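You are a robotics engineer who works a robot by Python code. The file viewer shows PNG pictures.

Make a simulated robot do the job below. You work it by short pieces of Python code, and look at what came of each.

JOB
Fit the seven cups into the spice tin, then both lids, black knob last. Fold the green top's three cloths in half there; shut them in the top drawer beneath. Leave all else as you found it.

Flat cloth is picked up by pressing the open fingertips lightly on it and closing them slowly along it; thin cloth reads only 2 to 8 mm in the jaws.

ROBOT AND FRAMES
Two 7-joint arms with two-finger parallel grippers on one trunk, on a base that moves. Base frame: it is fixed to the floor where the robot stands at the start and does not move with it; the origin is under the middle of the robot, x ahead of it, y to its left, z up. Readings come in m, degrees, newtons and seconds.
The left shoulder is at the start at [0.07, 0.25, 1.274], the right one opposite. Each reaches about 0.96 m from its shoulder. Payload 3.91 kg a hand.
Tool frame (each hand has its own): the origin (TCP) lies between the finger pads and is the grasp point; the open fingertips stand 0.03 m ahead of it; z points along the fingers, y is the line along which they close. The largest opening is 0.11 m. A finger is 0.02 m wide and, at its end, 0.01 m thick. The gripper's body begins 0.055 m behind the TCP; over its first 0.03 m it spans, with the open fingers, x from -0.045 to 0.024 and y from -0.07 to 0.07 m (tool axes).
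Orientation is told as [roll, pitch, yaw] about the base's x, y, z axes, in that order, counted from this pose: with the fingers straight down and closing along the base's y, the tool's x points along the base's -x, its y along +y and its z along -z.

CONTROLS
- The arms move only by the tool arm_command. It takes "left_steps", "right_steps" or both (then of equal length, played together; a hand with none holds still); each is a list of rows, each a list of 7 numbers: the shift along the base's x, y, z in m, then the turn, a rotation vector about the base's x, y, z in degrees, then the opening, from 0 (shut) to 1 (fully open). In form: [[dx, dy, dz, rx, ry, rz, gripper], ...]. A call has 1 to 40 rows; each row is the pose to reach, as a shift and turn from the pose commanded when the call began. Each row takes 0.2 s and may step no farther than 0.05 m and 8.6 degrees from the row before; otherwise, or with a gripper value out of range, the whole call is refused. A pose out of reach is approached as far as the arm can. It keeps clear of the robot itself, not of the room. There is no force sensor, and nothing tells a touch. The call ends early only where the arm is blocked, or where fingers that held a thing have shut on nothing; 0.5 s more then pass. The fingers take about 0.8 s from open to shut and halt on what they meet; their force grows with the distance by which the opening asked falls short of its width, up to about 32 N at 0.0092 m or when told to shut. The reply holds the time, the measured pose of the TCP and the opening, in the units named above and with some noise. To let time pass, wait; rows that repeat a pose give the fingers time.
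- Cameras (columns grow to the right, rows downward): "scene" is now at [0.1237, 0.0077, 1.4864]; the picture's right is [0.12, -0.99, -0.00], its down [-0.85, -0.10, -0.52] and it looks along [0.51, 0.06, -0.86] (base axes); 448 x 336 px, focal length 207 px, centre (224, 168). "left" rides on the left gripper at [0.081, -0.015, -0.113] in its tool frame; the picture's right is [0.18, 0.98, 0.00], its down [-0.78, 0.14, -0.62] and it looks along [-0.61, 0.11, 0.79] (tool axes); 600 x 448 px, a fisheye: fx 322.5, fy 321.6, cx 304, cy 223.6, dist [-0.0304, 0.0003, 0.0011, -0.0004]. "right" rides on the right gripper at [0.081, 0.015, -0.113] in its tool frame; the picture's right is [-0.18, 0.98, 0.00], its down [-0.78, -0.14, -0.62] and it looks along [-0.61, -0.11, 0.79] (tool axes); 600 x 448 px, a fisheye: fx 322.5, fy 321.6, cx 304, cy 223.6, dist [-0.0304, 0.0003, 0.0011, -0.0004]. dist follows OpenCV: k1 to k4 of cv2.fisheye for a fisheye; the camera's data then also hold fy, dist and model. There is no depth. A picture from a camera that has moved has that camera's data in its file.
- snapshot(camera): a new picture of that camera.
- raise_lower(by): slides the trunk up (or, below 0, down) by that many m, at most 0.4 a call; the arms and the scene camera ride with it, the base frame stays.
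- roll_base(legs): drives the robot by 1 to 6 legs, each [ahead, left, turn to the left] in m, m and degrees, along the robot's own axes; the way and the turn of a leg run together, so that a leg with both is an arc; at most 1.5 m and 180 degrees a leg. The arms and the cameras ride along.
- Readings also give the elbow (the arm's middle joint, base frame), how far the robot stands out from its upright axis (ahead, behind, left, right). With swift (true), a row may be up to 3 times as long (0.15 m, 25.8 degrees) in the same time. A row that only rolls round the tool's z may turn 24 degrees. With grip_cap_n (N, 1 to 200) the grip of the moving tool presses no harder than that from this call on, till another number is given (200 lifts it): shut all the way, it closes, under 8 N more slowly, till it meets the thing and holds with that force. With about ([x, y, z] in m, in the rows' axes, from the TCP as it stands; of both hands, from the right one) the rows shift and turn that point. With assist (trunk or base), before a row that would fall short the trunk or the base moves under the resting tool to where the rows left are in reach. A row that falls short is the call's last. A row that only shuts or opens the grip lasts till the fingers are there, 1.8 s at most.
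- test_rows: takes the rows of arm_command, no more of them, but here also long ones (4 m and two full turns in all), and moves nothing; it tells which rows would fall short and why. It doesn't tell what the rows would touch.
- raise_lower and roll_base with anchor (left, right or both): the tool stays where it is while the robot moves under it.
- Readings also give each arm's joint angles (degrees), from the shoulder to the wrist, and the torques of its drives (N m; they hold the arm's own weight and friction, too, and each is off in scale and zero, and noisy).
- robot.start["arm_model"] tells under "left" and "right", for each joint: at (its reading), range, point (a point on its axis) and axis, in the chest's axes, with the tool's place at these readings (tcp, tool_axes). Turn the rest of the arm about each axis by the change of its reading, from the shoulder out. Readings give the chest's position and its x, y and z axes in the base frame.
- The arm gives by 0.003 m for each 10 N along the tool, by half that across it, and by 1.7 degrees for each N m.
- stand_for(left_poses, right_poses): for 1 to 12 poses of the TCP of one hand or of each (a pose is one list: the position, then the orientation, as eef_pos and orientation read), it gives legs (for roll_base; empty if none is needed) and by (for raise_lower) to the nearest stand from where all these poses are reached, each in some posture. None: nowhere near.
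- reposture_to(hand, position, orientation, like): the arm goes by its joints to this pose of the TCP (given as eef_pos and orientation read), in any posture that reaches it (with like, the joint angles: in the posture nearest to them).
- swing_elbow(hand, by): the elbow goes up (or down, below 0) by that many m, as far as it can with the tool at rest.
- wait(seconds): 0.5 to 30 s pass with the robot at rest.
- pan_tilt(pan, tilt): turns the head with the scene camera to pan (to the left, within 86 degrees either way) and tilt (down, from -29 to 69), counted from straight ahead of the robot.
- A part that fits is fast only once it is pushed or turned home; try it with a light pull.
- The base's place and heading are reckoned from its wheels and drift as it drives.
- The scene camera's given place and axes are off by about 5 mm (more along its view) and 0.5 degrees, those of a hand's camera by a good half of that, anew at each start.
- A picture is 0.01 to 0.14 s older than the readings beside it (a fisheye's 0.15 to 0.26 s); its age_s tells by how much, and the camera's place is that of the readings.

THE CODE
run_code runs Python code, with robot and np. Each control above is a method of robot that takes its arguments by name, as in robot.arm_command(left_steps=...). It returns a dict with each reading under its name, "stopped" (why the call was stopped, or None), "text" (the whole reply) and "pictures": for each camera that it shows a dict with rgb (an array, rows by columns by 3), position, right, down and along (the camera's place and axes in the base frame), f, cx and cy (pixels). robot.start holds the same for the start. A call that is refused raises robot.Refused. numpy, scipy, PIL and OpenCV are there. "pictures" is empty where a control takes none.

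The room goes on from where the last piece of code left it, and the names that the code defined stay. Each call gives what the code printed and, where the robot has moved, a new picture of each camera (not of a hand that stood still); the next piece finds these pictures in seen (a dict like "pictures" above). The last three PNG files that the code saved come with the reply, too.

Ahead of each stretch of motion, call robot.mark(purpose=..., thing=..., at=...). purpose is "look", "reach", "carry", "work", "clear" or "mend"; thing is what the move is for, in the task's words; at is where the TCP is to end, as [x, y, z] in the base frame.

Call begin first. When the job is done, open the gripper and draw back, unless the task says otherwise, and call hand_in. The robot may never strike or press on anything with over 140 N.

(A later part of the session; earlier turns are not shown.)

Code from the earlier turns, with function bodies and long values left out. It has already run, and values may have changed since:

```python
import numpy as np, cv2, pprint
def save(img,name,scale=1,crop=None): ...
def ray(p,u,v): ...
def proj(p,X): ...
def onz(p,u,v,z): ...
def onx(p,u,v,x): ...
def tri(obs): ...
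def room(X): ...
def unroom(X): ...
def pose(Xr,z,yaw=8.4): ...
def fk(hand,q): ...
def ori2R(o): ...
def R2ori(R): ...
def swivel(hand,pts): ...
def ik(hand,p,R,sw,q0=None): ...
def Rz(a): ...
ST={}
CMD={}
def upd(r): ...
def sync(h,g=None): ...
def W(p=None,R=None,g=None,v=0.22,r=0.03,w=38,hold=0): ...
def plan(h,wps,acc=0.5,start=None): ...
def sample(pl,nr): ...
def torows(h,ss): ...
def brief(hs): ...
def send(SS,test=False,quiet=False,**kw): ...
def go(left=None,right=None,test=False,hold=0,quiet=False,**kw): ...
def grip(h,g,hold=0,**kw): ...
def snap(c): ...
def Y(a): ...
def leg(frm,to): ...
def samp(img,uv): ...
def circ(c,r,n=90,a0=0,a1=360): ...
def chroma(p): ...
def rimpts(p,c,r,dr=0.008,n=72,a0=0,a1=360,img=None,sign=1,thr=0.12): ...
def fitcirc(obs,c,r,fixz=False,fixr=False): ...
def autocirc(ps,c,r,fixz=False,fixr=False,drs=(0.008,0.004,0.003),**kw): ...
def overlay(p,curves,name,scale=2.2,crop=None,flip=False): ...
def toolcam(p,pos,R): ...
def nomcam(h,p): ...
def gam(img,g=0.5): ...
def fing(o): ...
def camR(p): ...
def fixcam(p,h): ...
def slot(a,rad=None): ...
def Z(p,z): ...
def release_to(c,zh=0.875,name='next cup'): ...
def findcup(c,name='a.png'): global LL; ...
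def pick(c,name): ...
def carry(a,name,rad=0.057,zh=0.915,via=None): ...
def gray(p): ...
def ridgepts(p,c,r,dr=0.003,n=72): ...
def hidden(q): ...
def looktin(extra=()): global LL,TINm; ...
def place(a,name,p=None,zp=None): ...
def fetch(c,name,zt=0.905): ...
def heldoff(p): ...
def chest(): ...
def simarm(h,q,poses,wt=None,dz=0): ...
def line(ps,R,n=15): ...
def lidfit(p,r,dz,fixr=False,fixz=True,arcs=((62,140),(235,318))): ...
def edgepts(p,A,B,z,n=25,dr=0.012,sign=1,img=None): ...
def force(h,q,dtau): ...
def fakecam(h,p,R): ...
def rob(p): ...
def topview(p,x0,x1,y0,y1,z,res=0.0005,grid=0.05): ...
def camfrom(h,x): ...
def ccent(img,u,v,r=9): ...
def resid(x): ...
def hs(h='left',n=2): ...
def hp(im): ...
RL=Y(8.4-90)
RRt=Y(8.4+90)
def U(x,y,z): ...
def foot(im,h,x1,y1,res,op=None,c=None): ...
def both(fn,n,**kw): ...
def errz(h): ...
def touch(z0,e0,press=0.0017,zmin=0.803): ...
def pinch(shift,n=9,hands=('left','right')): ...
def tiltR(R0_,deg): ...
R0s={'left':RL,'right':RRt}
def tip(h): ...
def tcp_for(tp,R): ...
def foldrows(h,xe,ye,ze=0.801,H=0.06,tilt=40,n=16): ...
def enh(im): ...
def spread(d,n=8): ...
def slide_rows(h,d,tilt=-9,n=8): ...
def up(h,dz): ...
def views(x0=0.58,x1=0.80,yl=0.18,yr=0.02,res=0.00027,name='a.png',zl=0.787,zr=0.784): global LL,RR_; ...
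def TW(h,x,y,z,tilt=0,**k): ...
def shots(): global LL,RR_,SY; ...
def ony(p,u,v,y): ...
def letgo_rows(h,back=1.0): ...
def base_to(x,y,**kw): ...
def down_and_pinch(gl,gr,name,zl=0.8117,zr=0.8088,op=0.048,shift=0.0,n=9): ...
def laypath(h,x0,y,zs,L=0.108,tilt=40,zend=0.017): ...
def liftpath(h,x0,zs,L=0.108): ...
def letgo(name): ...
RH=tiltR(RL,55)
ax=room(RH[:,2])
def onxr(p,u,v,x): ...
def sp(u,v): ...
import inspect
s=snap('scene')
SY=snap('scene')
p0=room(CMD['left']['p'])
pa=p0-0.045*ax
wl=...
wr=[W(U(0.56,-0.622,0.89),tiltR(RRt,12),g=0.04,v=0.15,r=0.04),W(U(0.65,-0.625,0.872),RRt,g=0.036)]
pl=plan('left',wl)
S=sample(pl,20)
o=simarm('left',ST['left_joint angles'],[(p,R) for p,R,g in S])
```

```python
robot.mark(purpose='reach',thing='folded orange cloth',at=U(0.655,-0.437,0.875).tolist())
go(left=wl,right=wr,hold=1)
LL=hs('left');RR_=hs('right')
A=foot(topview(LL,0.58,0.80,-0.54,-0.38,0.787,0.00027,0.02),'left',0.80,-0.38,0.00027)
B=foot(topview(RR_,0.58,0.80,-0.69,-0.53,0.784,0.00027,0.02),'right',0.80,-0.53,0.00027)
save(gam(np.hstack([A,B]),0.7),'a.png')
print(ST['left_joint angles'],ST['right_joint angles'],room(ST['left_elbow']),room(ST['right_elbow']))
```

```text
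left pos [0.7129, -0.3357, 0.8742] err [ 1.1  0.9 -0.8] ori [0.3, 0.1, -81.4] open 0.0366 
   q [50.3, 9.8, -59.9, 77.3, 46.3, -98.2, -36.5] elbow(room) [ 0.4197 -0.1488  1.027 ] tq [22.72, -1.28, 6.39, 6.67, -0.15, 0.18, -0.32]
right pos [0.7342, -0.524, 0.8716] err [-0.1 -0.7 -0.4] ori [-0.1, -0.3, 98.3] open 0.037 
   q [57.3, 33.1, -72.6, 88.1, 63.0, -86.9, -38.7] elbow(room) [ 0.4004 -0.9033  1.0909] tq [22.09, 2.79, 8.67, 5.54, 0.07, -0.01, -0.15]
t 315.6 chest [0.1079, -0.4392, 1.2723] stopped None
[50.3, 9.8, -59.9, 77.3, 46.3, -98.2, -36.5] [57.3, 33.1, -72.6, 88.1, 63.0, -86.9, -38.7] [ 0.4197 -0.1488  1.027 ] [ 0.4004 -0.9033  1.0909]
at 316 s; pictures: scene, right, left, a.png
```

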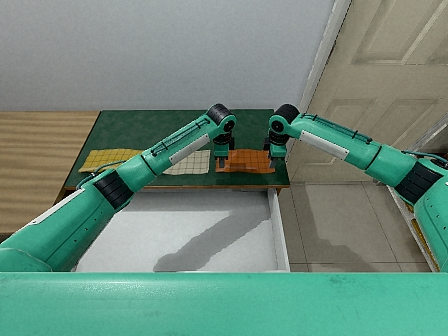

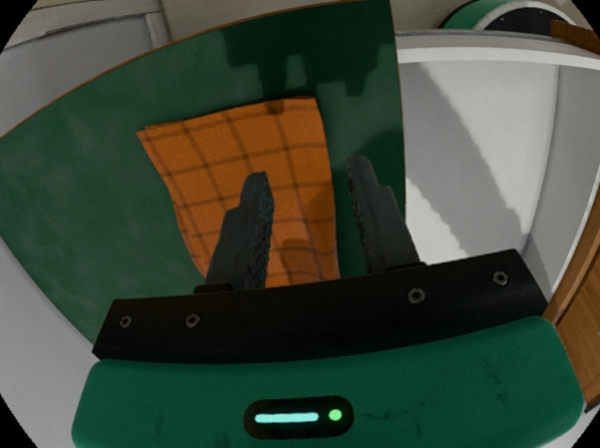

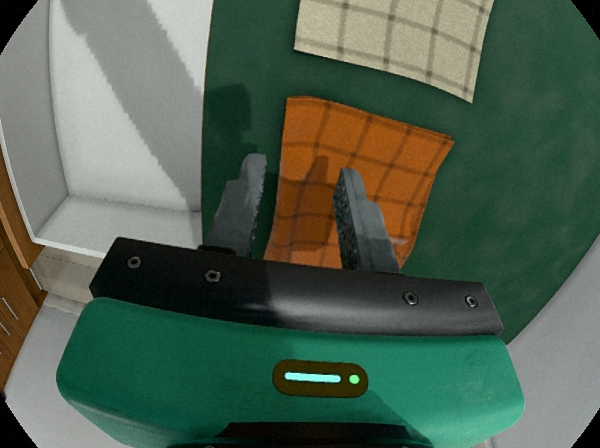

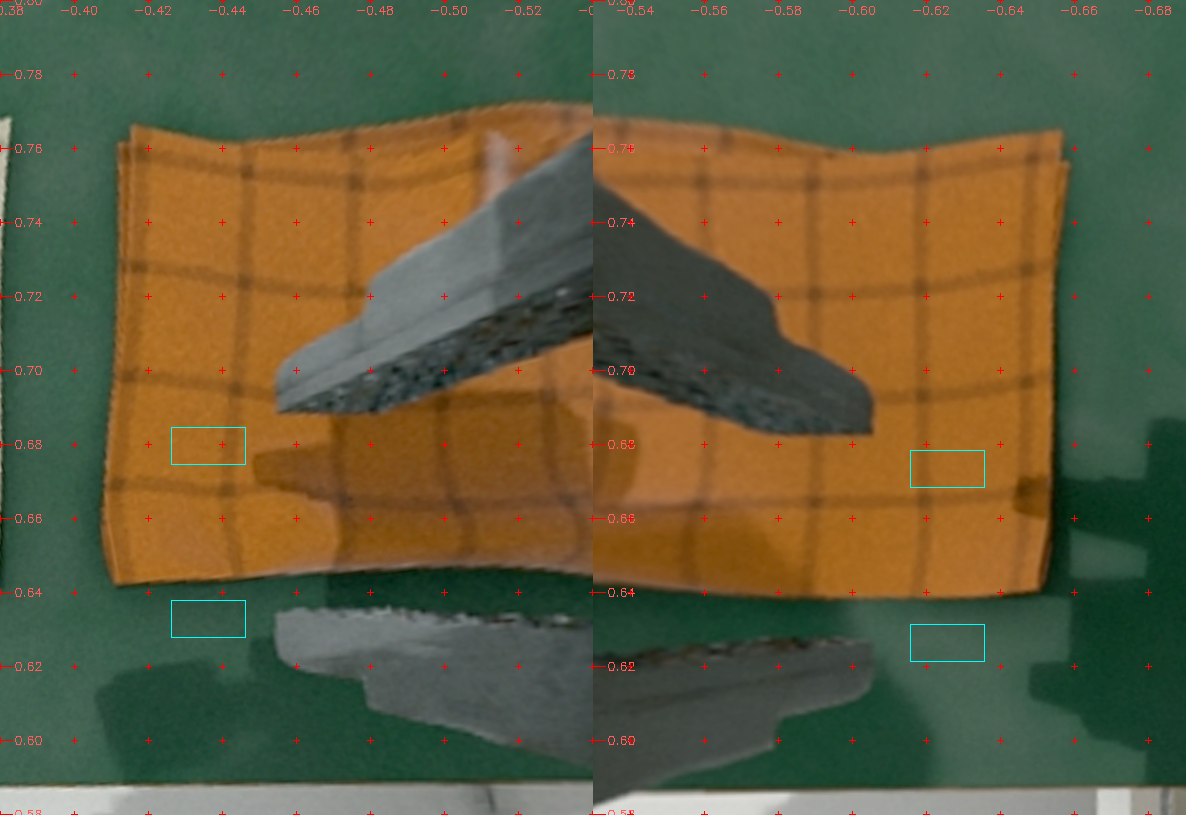

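```python
ps=[snap('scene') for _ in range(6)];SY=dict(ps[-1]);SY['rgb']=np.mean([p['rgb'].astype(float) for p in ps],0).round().astype(np.uint8)
im=cv2.resize(gam(SY['rgb'],0.6)[95:180,185:320],None,fx=9,fy=9,interpolation=cv2.INTER_CUBIC)
for h,P in(('left',LL),('right',RR_)):
    for X in (P['position'],P['tcp']+0.03*P['Rt'][:,2],P['tcp']-0.055*P['Rt'][:,2]):
        uv=proj(SY,np.array([X]))[0];cv2.drawMarker(im,(int((uv[0]-185)*9),int((uv[1]-95)*9)),(255,0,0),0,12,1)
save(im,'a.png')
RR_=hs('right',4);save(gam(RR_['rgb'],0.8),'b.png',4,(340,0,600,280))
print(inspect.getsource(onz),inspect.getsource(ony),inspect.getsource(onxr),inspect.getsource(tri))
```

```text
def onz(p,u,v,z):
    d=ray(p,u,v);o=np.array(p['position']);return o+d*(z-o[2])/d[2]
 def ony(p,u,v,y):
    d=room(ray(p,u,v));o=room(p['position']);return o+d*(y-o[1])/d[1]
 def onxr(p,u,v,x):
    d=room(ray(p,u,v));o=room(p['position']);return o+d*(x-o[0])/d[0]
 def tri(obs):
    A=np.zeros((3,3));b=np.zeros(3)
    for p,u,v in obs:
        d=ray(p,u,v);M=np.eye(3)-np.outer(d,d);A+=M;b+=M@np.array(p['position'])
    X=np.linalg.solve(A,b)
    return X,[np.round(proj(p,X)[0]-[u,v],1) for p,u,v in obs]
at 316 s; pictures: a.png, b.png
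```

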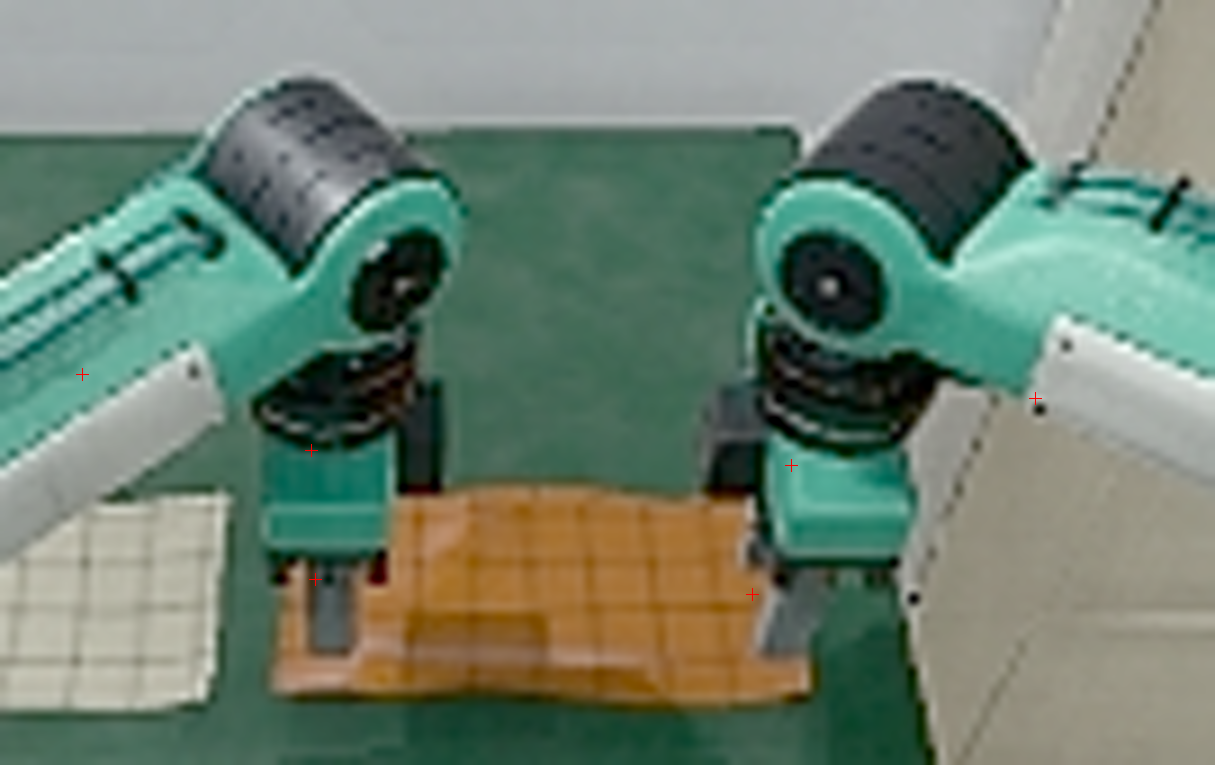

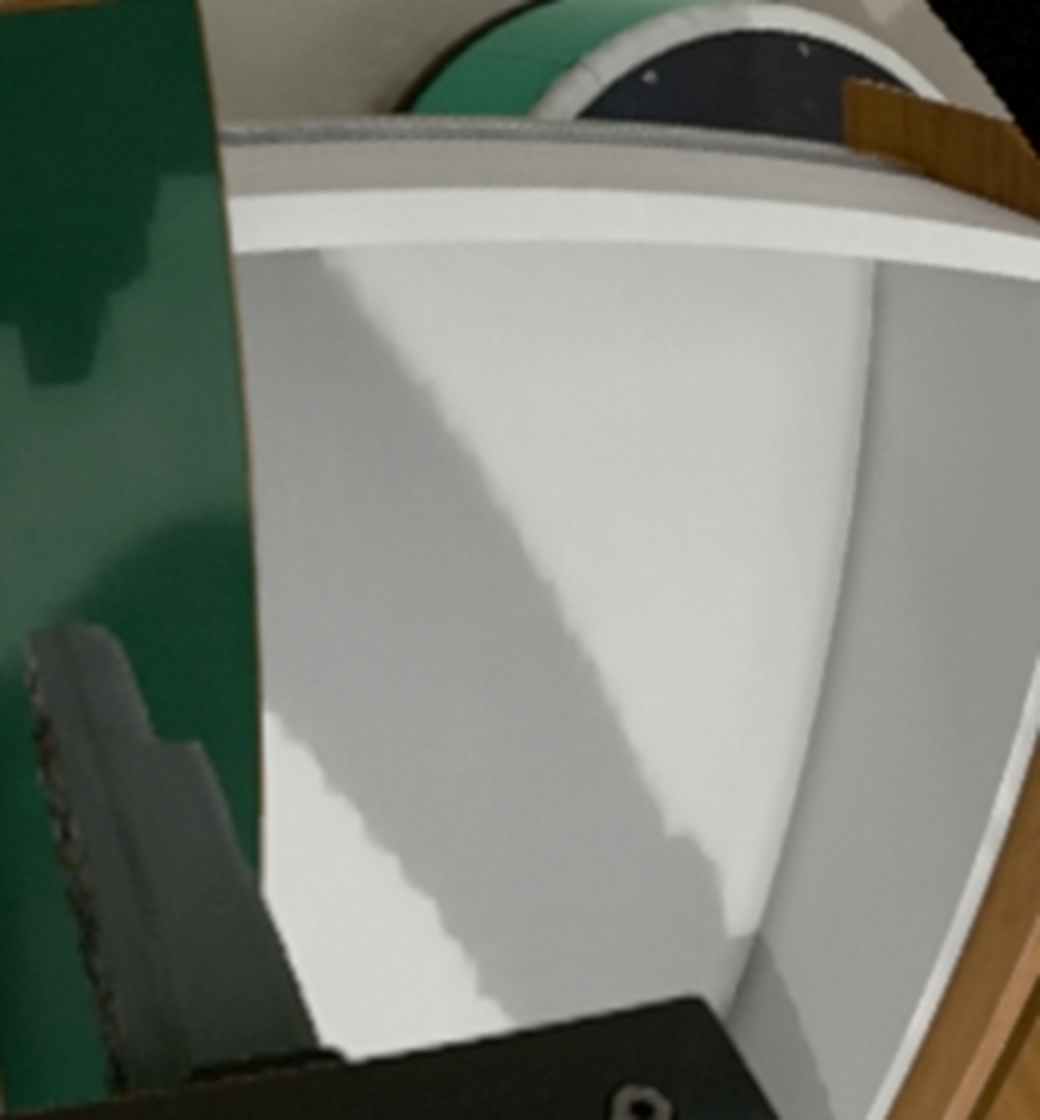

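```python
LL=hs('left',4);save(gam(LL['rgb'],0.8),'a.png',5,(0,130,220,290))
for u,v in [(500,60.5),(450,61),(590,68.5),(500,47.3)]:
    print(u,v,room(onz(RR_,u,v,0.722)).round(4))
for u,v in [(558,70),(551,160),(527,247)]: print('front floor',room(onz(RR_,u,v,0.61)).round(4))
print('vac',room(onz(RR_,530,1,0.08)),room(onz(RR_,472,29,0.08)))
print(room(LL['position']),room(RR_['position']))
```

```text
500 60.5 [ 0.4727 -0.6545  0.722 ]
450 61 [ 0.5243 -0.6535  0.722 ]
590 68.5 [ 0.3424 -0.6557  0.722 ]
500 47.3 [ 0.4725 -0.6669  0.722 ]
front floor [ 0.2898 -0.6248  0.61  ]
front floor [ 0.2783 -0.4751  0.61  ]
front floor [ 0.2778 -0.285   0.61  ]
vac [-0.0804 -0.7409  0.08  ] [ 0.1544 -0.6254  0.08  ]
[ 0.641  -0.3538  0.9888] [ 0.6389 -0.7049  0.9766]
at 316 s; pictures: a.png
```

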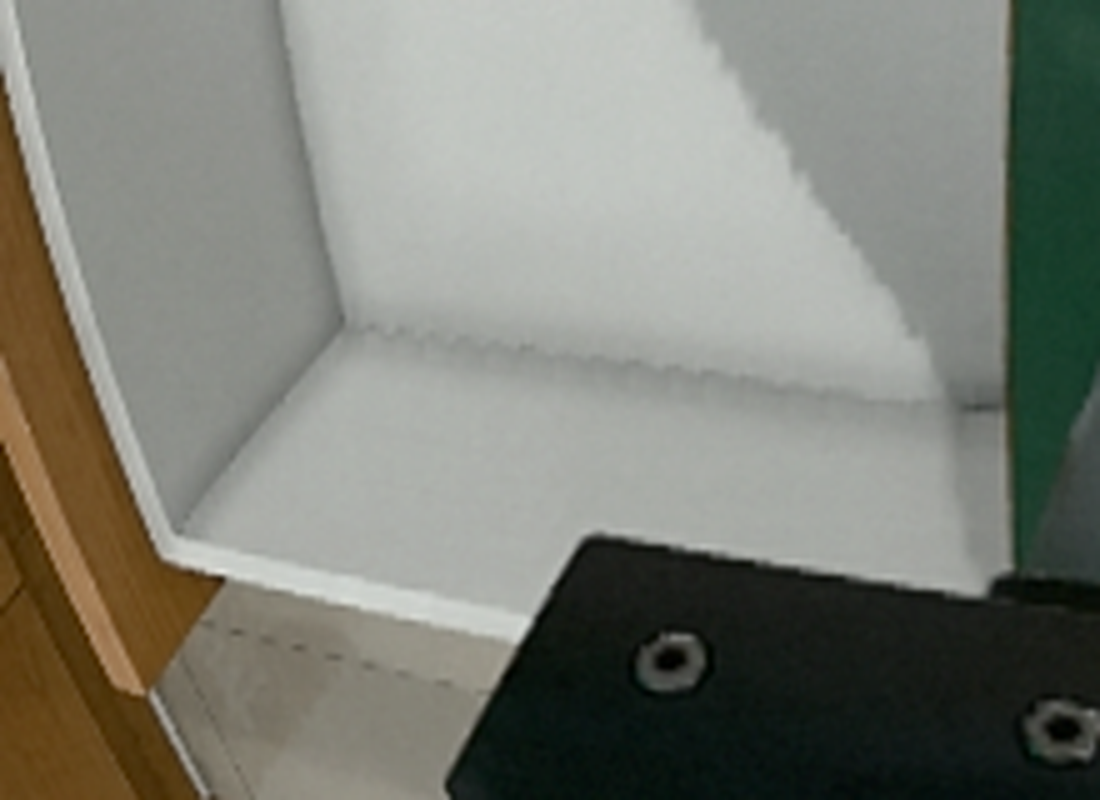

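```python
for nm,u,v in [('floor corner',69.2,194.4),('floor junction',196,211.6),('top corner',35.2,237),('top edge',104,253)]:
    print(nm,ony(LL,u,v,-0.653).round(4),ony(LL,u,v,-0.657).round(4))
print('panel top corner',room(onz(LL,29,269,0.757)).round(4),room(onz(LL,24,267,0.757)).round(4))
print(room(onz(LL,56,130,0.61)),room(onz(LL,10,163,0.722)))
```

```text
floor corner [ 0.292  -0.653   0.6108] [ 0.2874 -0.657   0.6058]
floor junction [ 0.5335 -0.653   0.6085] [ 0.5321 -0.657   0.6034]
top corner [ 0.2934 -0.653   0.7236] [ 0.2887 -0.657   0.7201]
top edge [ 0.4291 -0.653   0.7244] [ 0.4262 -0.657   0.7209]
panel top corner [ 0.2835 -0.6911  0.757 ] [ 0.2717 -0.6901  0.757 ]
[ 0.2908 -0.5326  0.61  ] [ 0.2893 -0.5279  0.722 ]
at 316 s; pictures: none, as the robot has not moved
```

```python
def clear2d(S):
    # least distance (X'-z plane) of hand outline to dresser top slab, drawer front wall and panel
    obs={'top':(0.584,1.0,0.758,0.785),'wall':(0.277,0.292,0.6,0.724),'panel':(0.25,0.279,0.58,0.758),'floor':(0.29,0.65,0.59,0.61)}
    out={k:9 for k in obs}
    for p,R,g in S:
        pr=room(p);y=room(R[:,1]);z=room(R[:,2]);tp=pr+0.03*z;pts=[]
        for s in np.linspace(0,0.27,55):
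            w=g/2+0.01+0.015*s/0.085 if s<0.085 else (0.07 if s<0.10 else (0.078 if s<0.161 else 0.052))
            for a in np.linspace(-w,w,9): pts.append(tp-s*z+a*y)
        pts=np.array(pts)
        for k,(x0,x1,z0,z1) in obs.items():
            d=np.hypot(np.maximum(0,np.maximum(x0-pts[:,0],pts[:,0]-x1)),np.maximum(0,np.maximum(z0-pts[:,2],pts[:,2]-z1))).min();out[k]=min(out[k],round(float(d),4))
    return out
ZF=0.61
def uppath(h,t0,y,zs=0.783):
    return [TW(h,t0[0]-0.006,t0[1],zs+0.065,0,v=0.11,r=0.03),TW(h,t0[0]-0.04,t0[1]+0.25*(y-t0[1]),zs+0.122,2,v=0.12,r=0.025),TW(h,0.566,y,zs+0.118,5,v=0.11,r=0.025),TW(h,0.559,y,ZF+0.15,7,v=0.14)]
def drawerlay(h,y,x0=0.558,L=0.108):
    return [TW(h,x0-0.006,y,ZF+L-0.002,9,v=0.09,r=0.015),TW(h,x0-0.04,y,ZF+L-0.025,16,v=0.1,r=0.02),TW(h,x0-0.083,y,ZF+0.048,22,v=0.1,r=0.02),TW(h,x0-0.116,y,ZF+0.02,24,v=0.08)]
def drawer_letgo(h,t0):
    st=[(-0.003,0.0,23,0.0),(-0.006,0.001,22,0.012),(-0.010,0.002,20,0.022),(-0.018,0.003,17,0.026),(-0.027,0.005,13,0.026),(-0.034,0.013,9,0.028),(-0.037,0.033,6,0.031),(-0.035,0.062,5,0.034),(-0.03,0.095,5,0.036)]
    out=[]
    for dx,dz,tl,g in st:
        R=tiltR(R0s[h],tl);out.append((tcp_for(np.array(t0)+[dx,0,dz],R),R,g))
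    return out
def dry(h,t0,y):
    st=dict(p=tcp_for(t0,R0s[h]),R=R0s[h],g=0.0)
    S1=sample(plan(h,uppath(h,t0,y)+drawerlay(h,y),start=st),30);p,R,g=S1[-1];S2=drawer_letgo(h,room(p+0.03*R[:,2]))
    print(h,clear2d(S1[3:]),clear2d(S2));return S1+S2
SS={'left':dry('left',[0.666,-0.44,0.783],-0.426),'right':dry('right',[0.66,-0.622,0.783],-0.608)}
t=send(SS,test=True)
for h in SS:
    o=simarm(h,ST[h+'_joint angles'],[(p,R) for p,R,g in SS[h]])
    for i in (10,20,29,38): print(h,o[i][0].round(0),o[i][1].round(2))
```

```text
left {'top': 0.0139, 'wall': 0.0209, 'panel': 0.0267, 'floor': 0.0159} {'top': 0.1088, 'wall': 0.0206, 'panel': 0.0242, 'floor': 0.0148}
right {'top': 0.0141, 'wall': 0.0209, 'panel': 0.0267, 'floor': 0.0159} {'top': 0.1088, 'wall': 0.0206, 'panel': 0.0242, 'floor': 0.0148}
test 39 rows: every row is in reach
left [  45.   16.  -61.  101.   44. -105.  -25.] [ 0.39 -0.1   1.01]
left [ 33.  18. -71.  92.  26. -83. -24.] [ 0.33 -0.1   0.95]
left [ 21.  20. -80.  95.   1. -74. -10.] [ 0.25 -0.08  0.92]
left [ 26.  21. -73. 107.  26. -93. -16.] [ 0.28 -0.07  0.93]
right [ 55.  39. -73. 109.  58. -90. -25.] [ 0.38 -0.94  1.09]
right [ 41.  37. -82. 100.  36. -71. -21.] [ 0.33 -0.92  1.02]
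right [ 27.  38. -87. 103.   5. -64.  -5.] [ 0.26 -0.93  0.98]
right [ 36.  42. -84. 116.  36. -79. -14.] [ 0.29 -0.95  1.02]
at 316 s; pictures: scene
```

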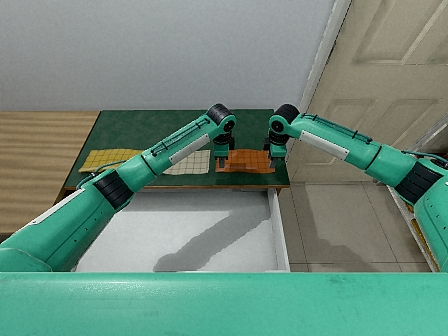

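```python
down_and_pinch((0.650,-0.440),(0.644,-0.622),'folded orange cloth',zl=0.8117,zr=0.8088,op=0.036,shift=0.016,n=7)
print(ST['left_opening'],ST['right_opening'],tip('left'),tip('right'))
shots()
```

```text
press mm {'left': np.float64(3.3), 'right': np.float64(2.5)} 0.815 0.8113
left pos [0.7205, -0.3387, 0.8154] err [-2.6 -0.7  3.7] ori [0.1, 0.0, -81.6] open 0.0072 
   q [48.3, 7.4, -61.5, 68.3, 44.1, -90.9, -40.2] elbow(room) [ 0.4122 -0.166   1.0139] tq [22.01, 1.95, 4.95, 1.74, -1.51, 1.33, -0.42]
right pos [0.7421, -0.5193, 0.8118] err [-1.7 -0.4  3. ] ori [0.0, 0.1, 98.2] open 0.0 
   q [54.1, 29.4, -74.1, 79.5, 60.0, -81.6, -42.0] elbow(room) [ 0.3998 -0.8797  1.067 ] tq [21.02, 2.88, 6.6, 3.5, -0.55, 0.44, -0.25]
t 319.0 chest [0.1041, -0.4397, 1.2724] stopped None
0.0072 0.0 [ 0.666  -0.44    0.7817] [ 0.66   -0.622   0.7788]
at 319 s; pictures: scene, right, left, b.png, a.png
```

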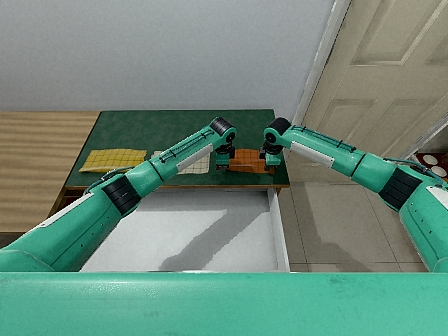

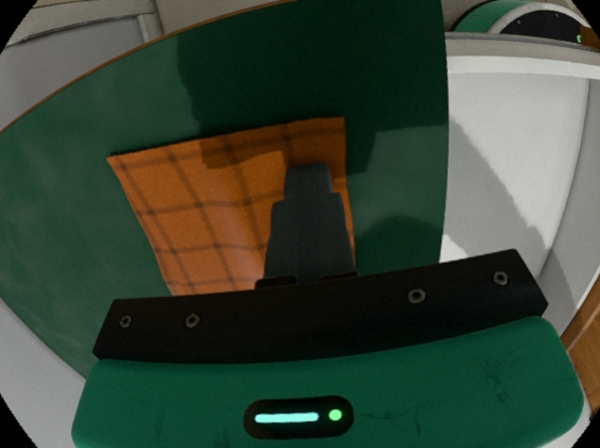

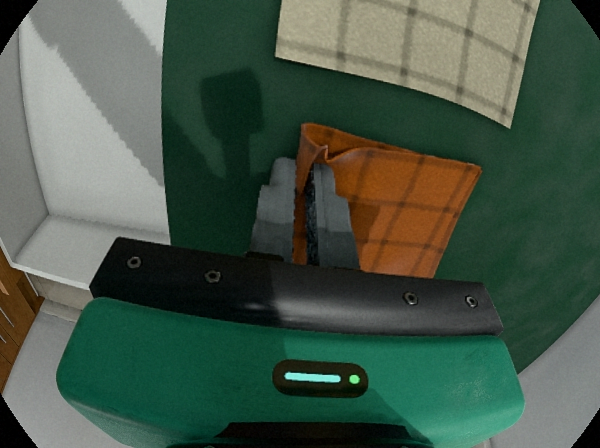

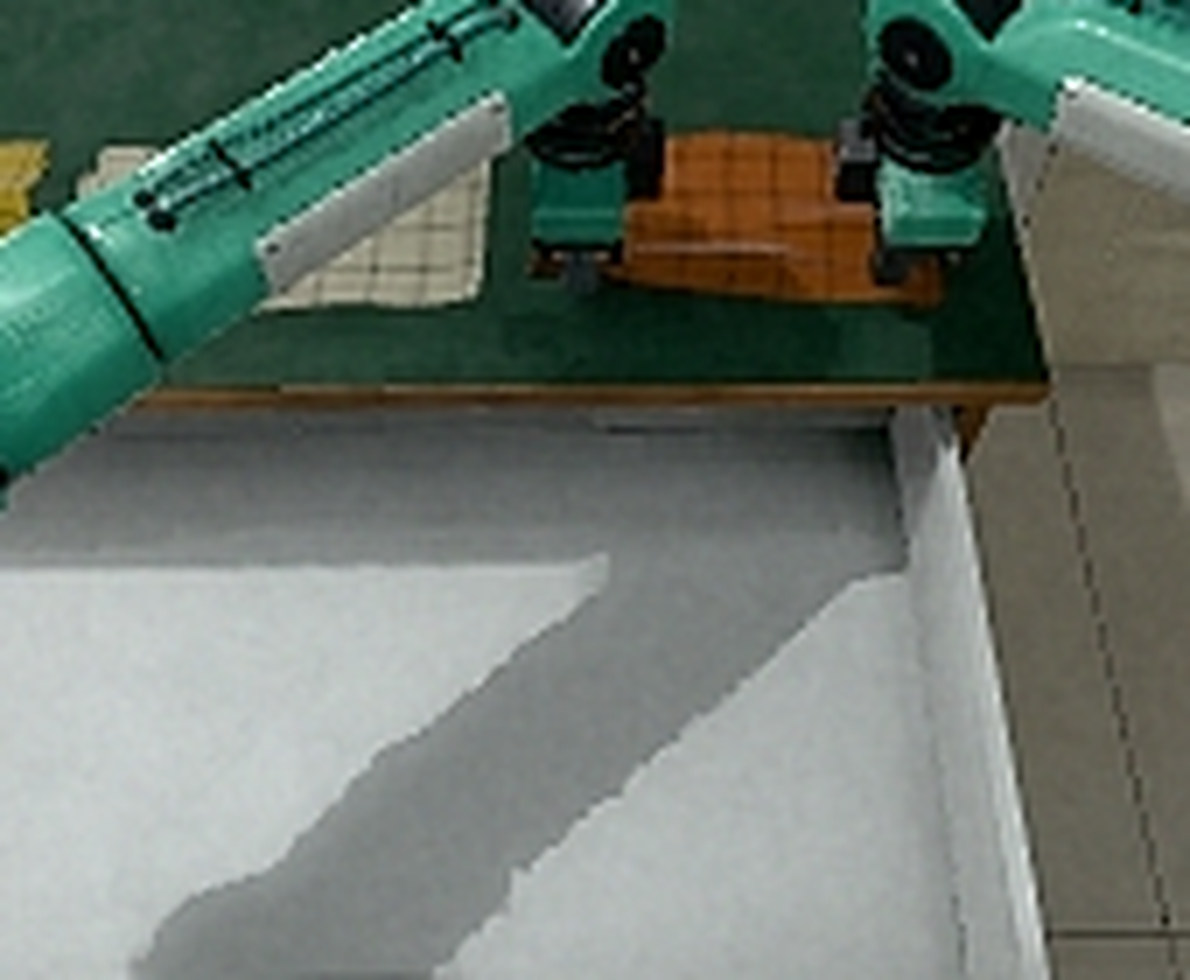

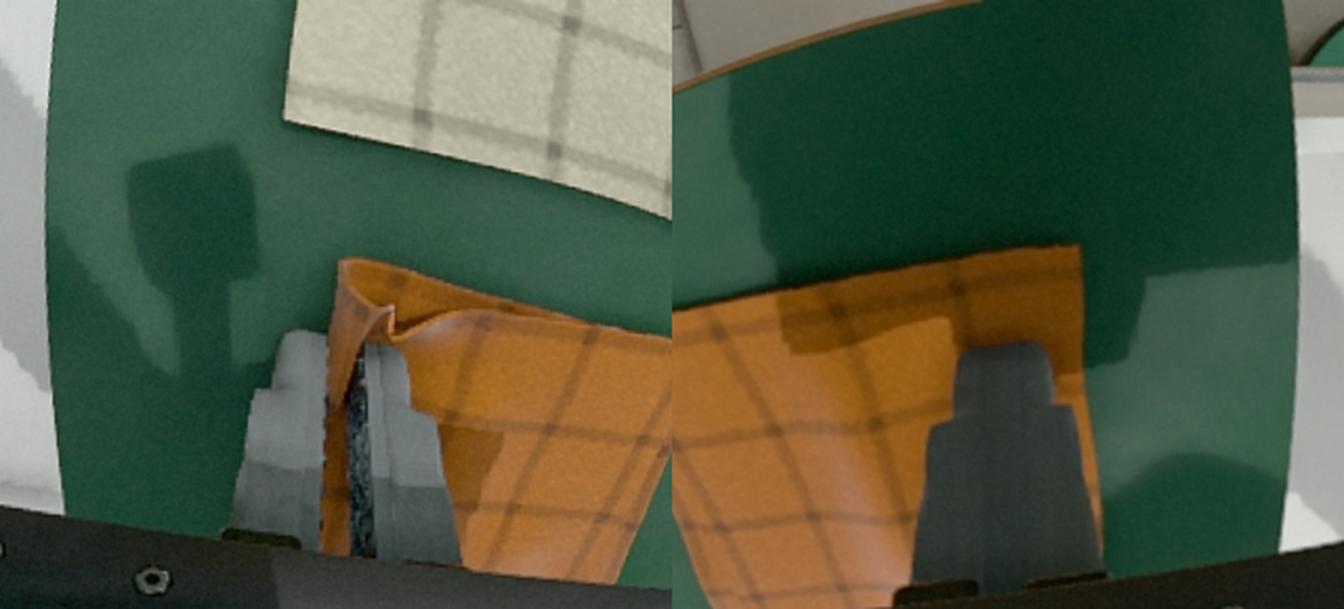

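```python
RR_=hs('right',4);LL=hs('left',4)
A=foot(topview(LL,0.60,0.78,-0.52,-0.38,0.786,0.00022,0.02),'left',0.78,-0.38,0.00022)
B=foot(topview(RR_,0.60,0.78,-0.68,-0.54,0.783,0.00022,0.02),'right',0.78,-0.54,0.00022)
save(gam(np.hstack([A,B]),0.6),'a.png')
save(gam(RR_['rgb'],0.5),'b.png',6,(220,100,380,220))
```

```text
at 319 s; pictures: a.png, b.png
```

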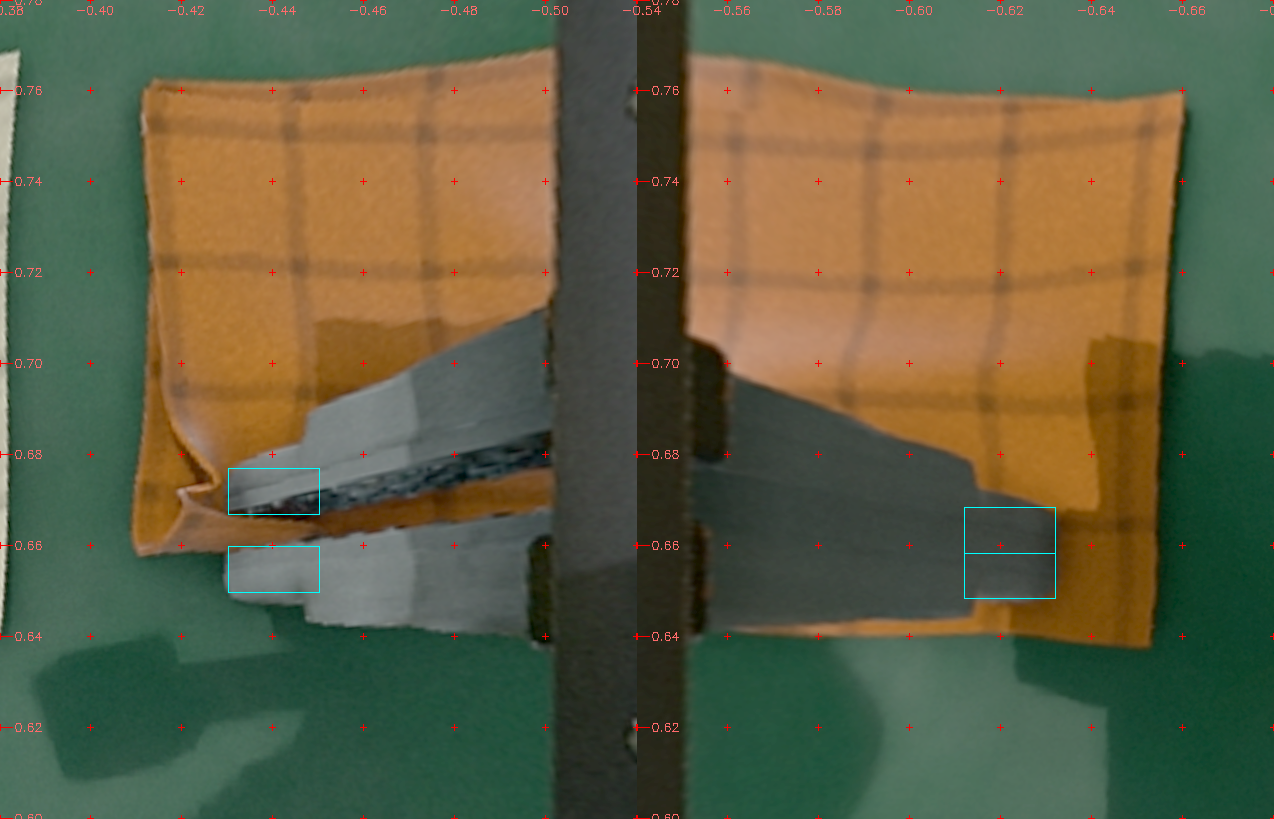

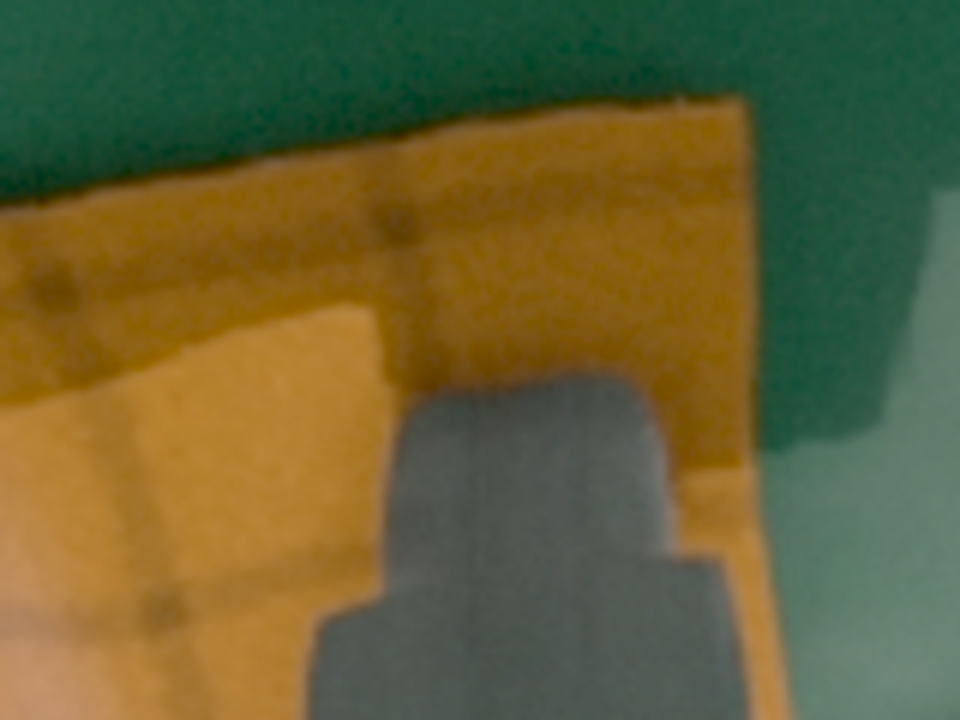

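```python
R25=tiltR(RRt,2.5)
robot.mark(purpose='mend',thing='pinch the folded orange cloth again',at=U(0.654,-0.622,0.811).tolist())
go(right=[W(U(0.659,-0.622,0.822),g=0.0,v=0.08,r=0.004),W(U(0.653,-0.622,0.826),R25,g=0.044,v=0.08,r=0.004),W(U(0.6527,-0.622,0.818),g=0.044,v=0.05,r=0),W(U(0.6527,-0.622,0.8082),v=0.03)],quiet=True)
print('press',errz('right'),ST['right_eef_pos'],ST['right_opening'])
RR_=hs('right',3);save(gam(RR_['rgb'],0.5),'b.png',4,(170,80,430,260))
```

```text
press 0.0025999999999999357 [0.7362, -0.5206, 0.8108] 0.0437
at 321 s; pictures: scene, right, b.png
```

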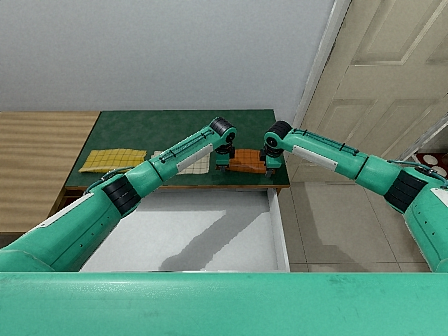

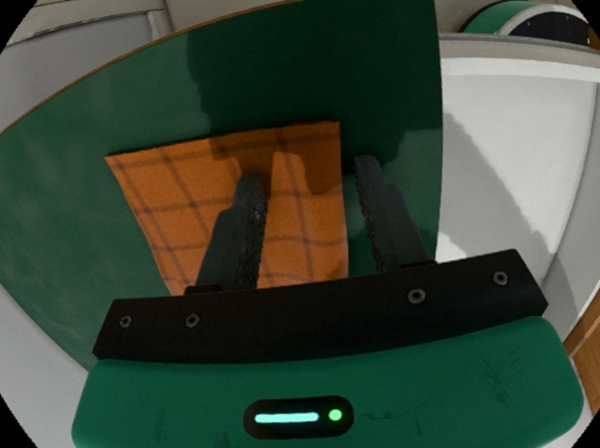

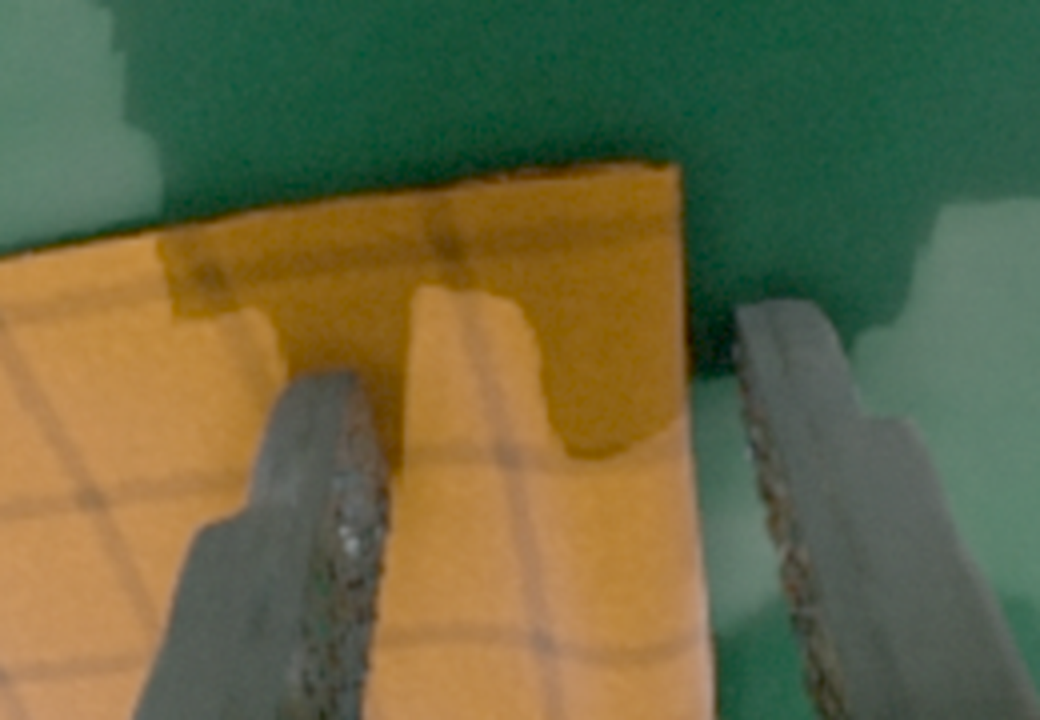

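```python
def scoop(cfg,n=9):
    # cfg: hand -> (shift, tilt0, tilt1, extra press)
    SS={}
    for h,(sh,t0,t1,dz) in cfg.items():
        tp=tip(h);g0=CMD[h]['g'];SS[h]=[]
        for i in range(n+2):
            f=min(1,(i+1)/n);R=tiltR(R0s[h],t0+(t1-t0)*f)
            SS[h].append((tcp_for(tp+[sh*f,0,-dz*min(1,(i+1)/2)],R),R,g0*(1-f)))
    return send(SS,grip_cap_n=200)
robot.mark(purpose='mend',thing='pinch the folded orange cloth again',at=U(0.67,-0.622,0.811).tolist())
scoop({'right':(0.018,2.5,4.0,0.0008)})
print(ST['left_opening'],ST['right_opening'],tip('left'),tip('right'))
shots()
```

```text
right pos [0.7511, -0.5174, 0.811] err [-2.5  0.1  3.6] ori [-3.7, 0.2, 98.4] open 0.0067 
   q [54.3, 29.7, -75.0, 80.0, 57.4, -78.8, -41.0] elbow(room) [ 0.3995 -0.8819  1.0689] tq [20.64, 3.34, 6.7, 2.88, -0.91, 0.76, -0.25]
t 322.8 chest [0.1045, -0.4398, 1.2727] stopped None
0.0073 0.0067 [ 0.666  -0.44    0.7817] [ 0.672  -0.622   0.7774]
at 323 s; pictures: scene, right, b.png, a.png
```

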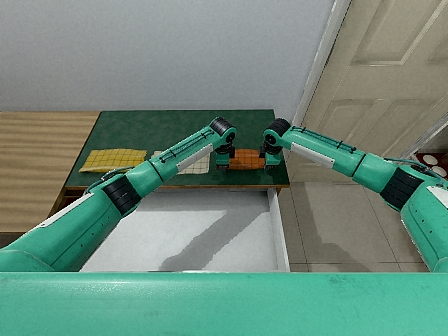

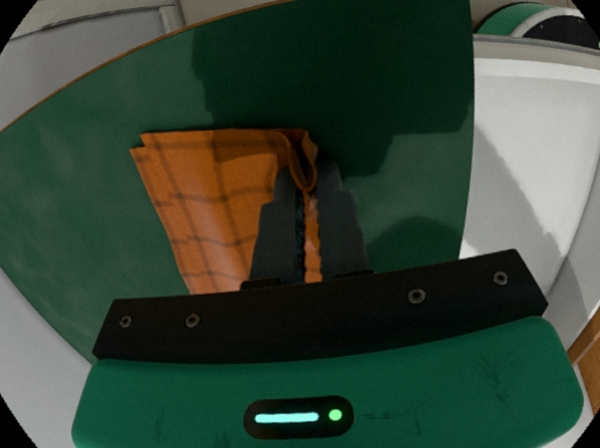

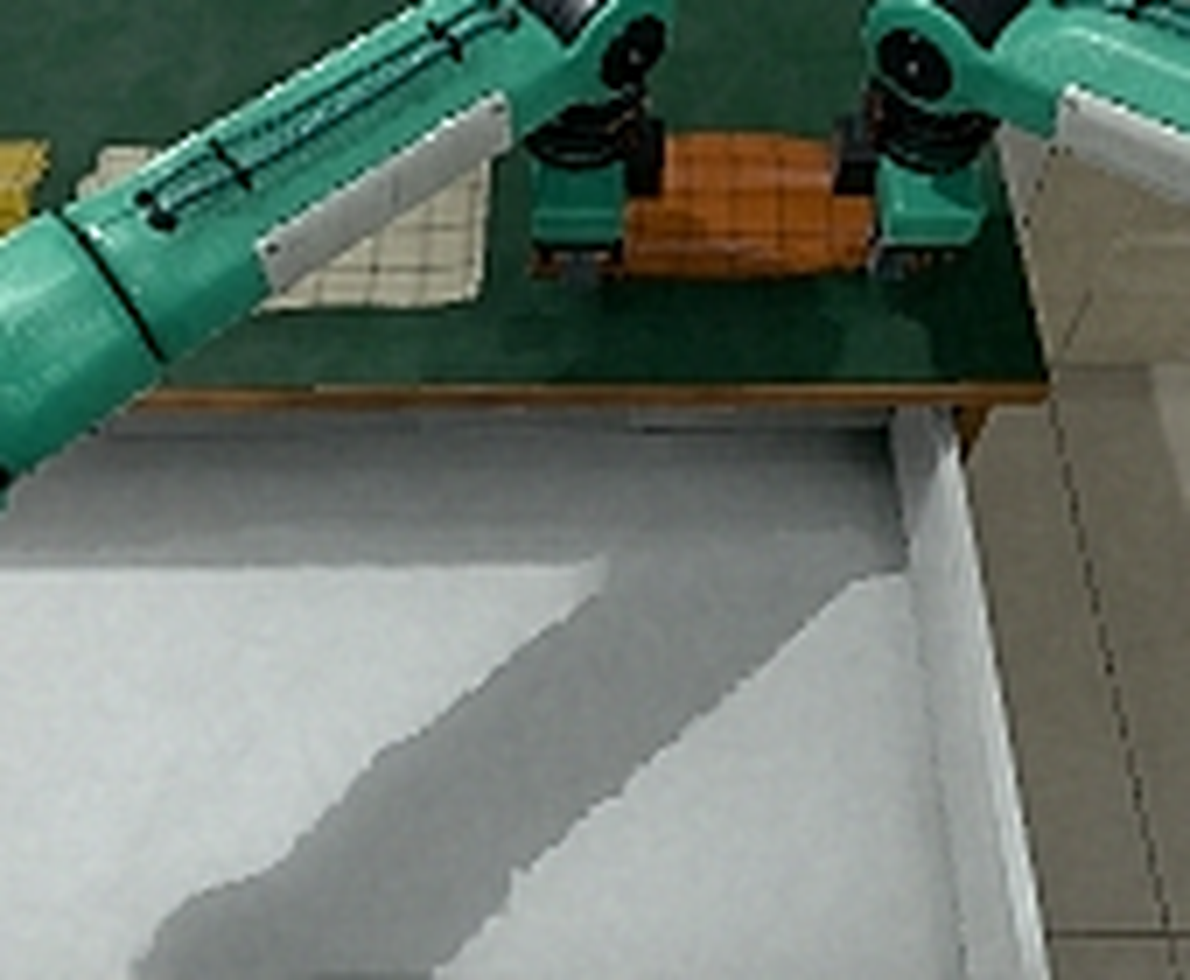

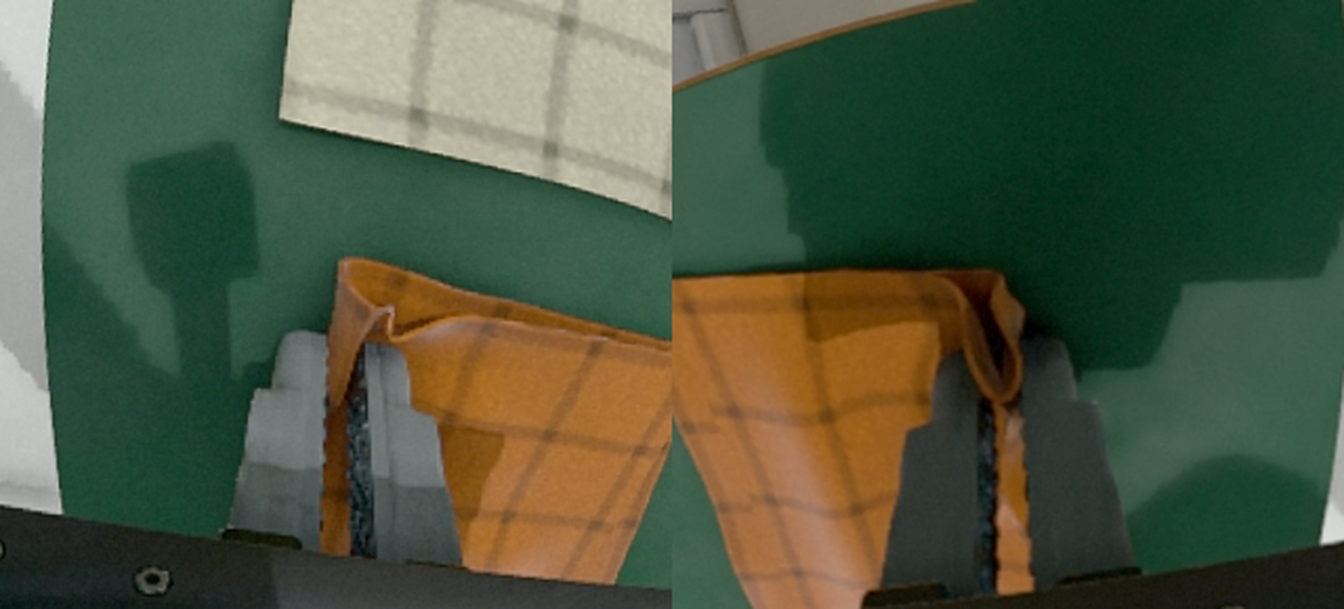

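```python
YO={'left':-0.426,'right':-0.608}
wl=uppath('left',tip('left'),YO['left']);wr=uppath('right',tip('right'),YO['right'])
wl[-1]=TW('left',0.559,YO['left'],ZF+0.135,7,v=0.14);wr[-1]=TW('right',0.559,YO['right'],ZF+0.133,7,v=0.14)
t=go(left=wl,right=wr,test=True);assert 'every row' in t['text']
robot.mark(purpose='carry',thing='folded orange cloth into the drawer',at=wl[-1]['p'].tolist())
go(left=wl,right=wr,hold=1)
LL=hs('left');RR_=hs('right');SY=snap('scene');save(SY['rgb'],'b.png',7,(160,130,330,270))
save(np.hstack([gam(LL['rgb'][40:290,140:460],0.7),gam(RR_['rgb'][40:290,150:470],0.7)]),'a.png',2.1)
```

```text
test 15 rows: every row is in reach
left pos [0.612, -0.3395, 0.7738] err [ 0.4  0.8 -1. ] ori [6.8, 0.0, -81.5] open 0.0022 
   q [38.2, 17.2, -68.7, 90.9, 35.1, -88.0, -26.3] elbow(room) [ 0.3534 -0.0996  0.973 ] tq [18.42, 0.26, 6.37, 6.92, -0.44, 0.14, -0.15]
right pos [0.6381, -0.5211, 0.7723] err [-0.1 -0.7 -0.5] ori [-6.8, -0.2, 98.3] open 0.0026 
   q [45.5, 36.4, -78.9, 98.9, 46.1, -76.3, -26.2] elbow(room) [ 0.347  -0.9217  1.042 ] tq [17.87, 4.87, 7.66, 6.98, -0.11, -0.14, -0.19]
t 326.3 chest [0.1069, -0.4392, 1.2726] stopped None
at 327 s; pictures: scene, right, left, b.png, a.png
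```

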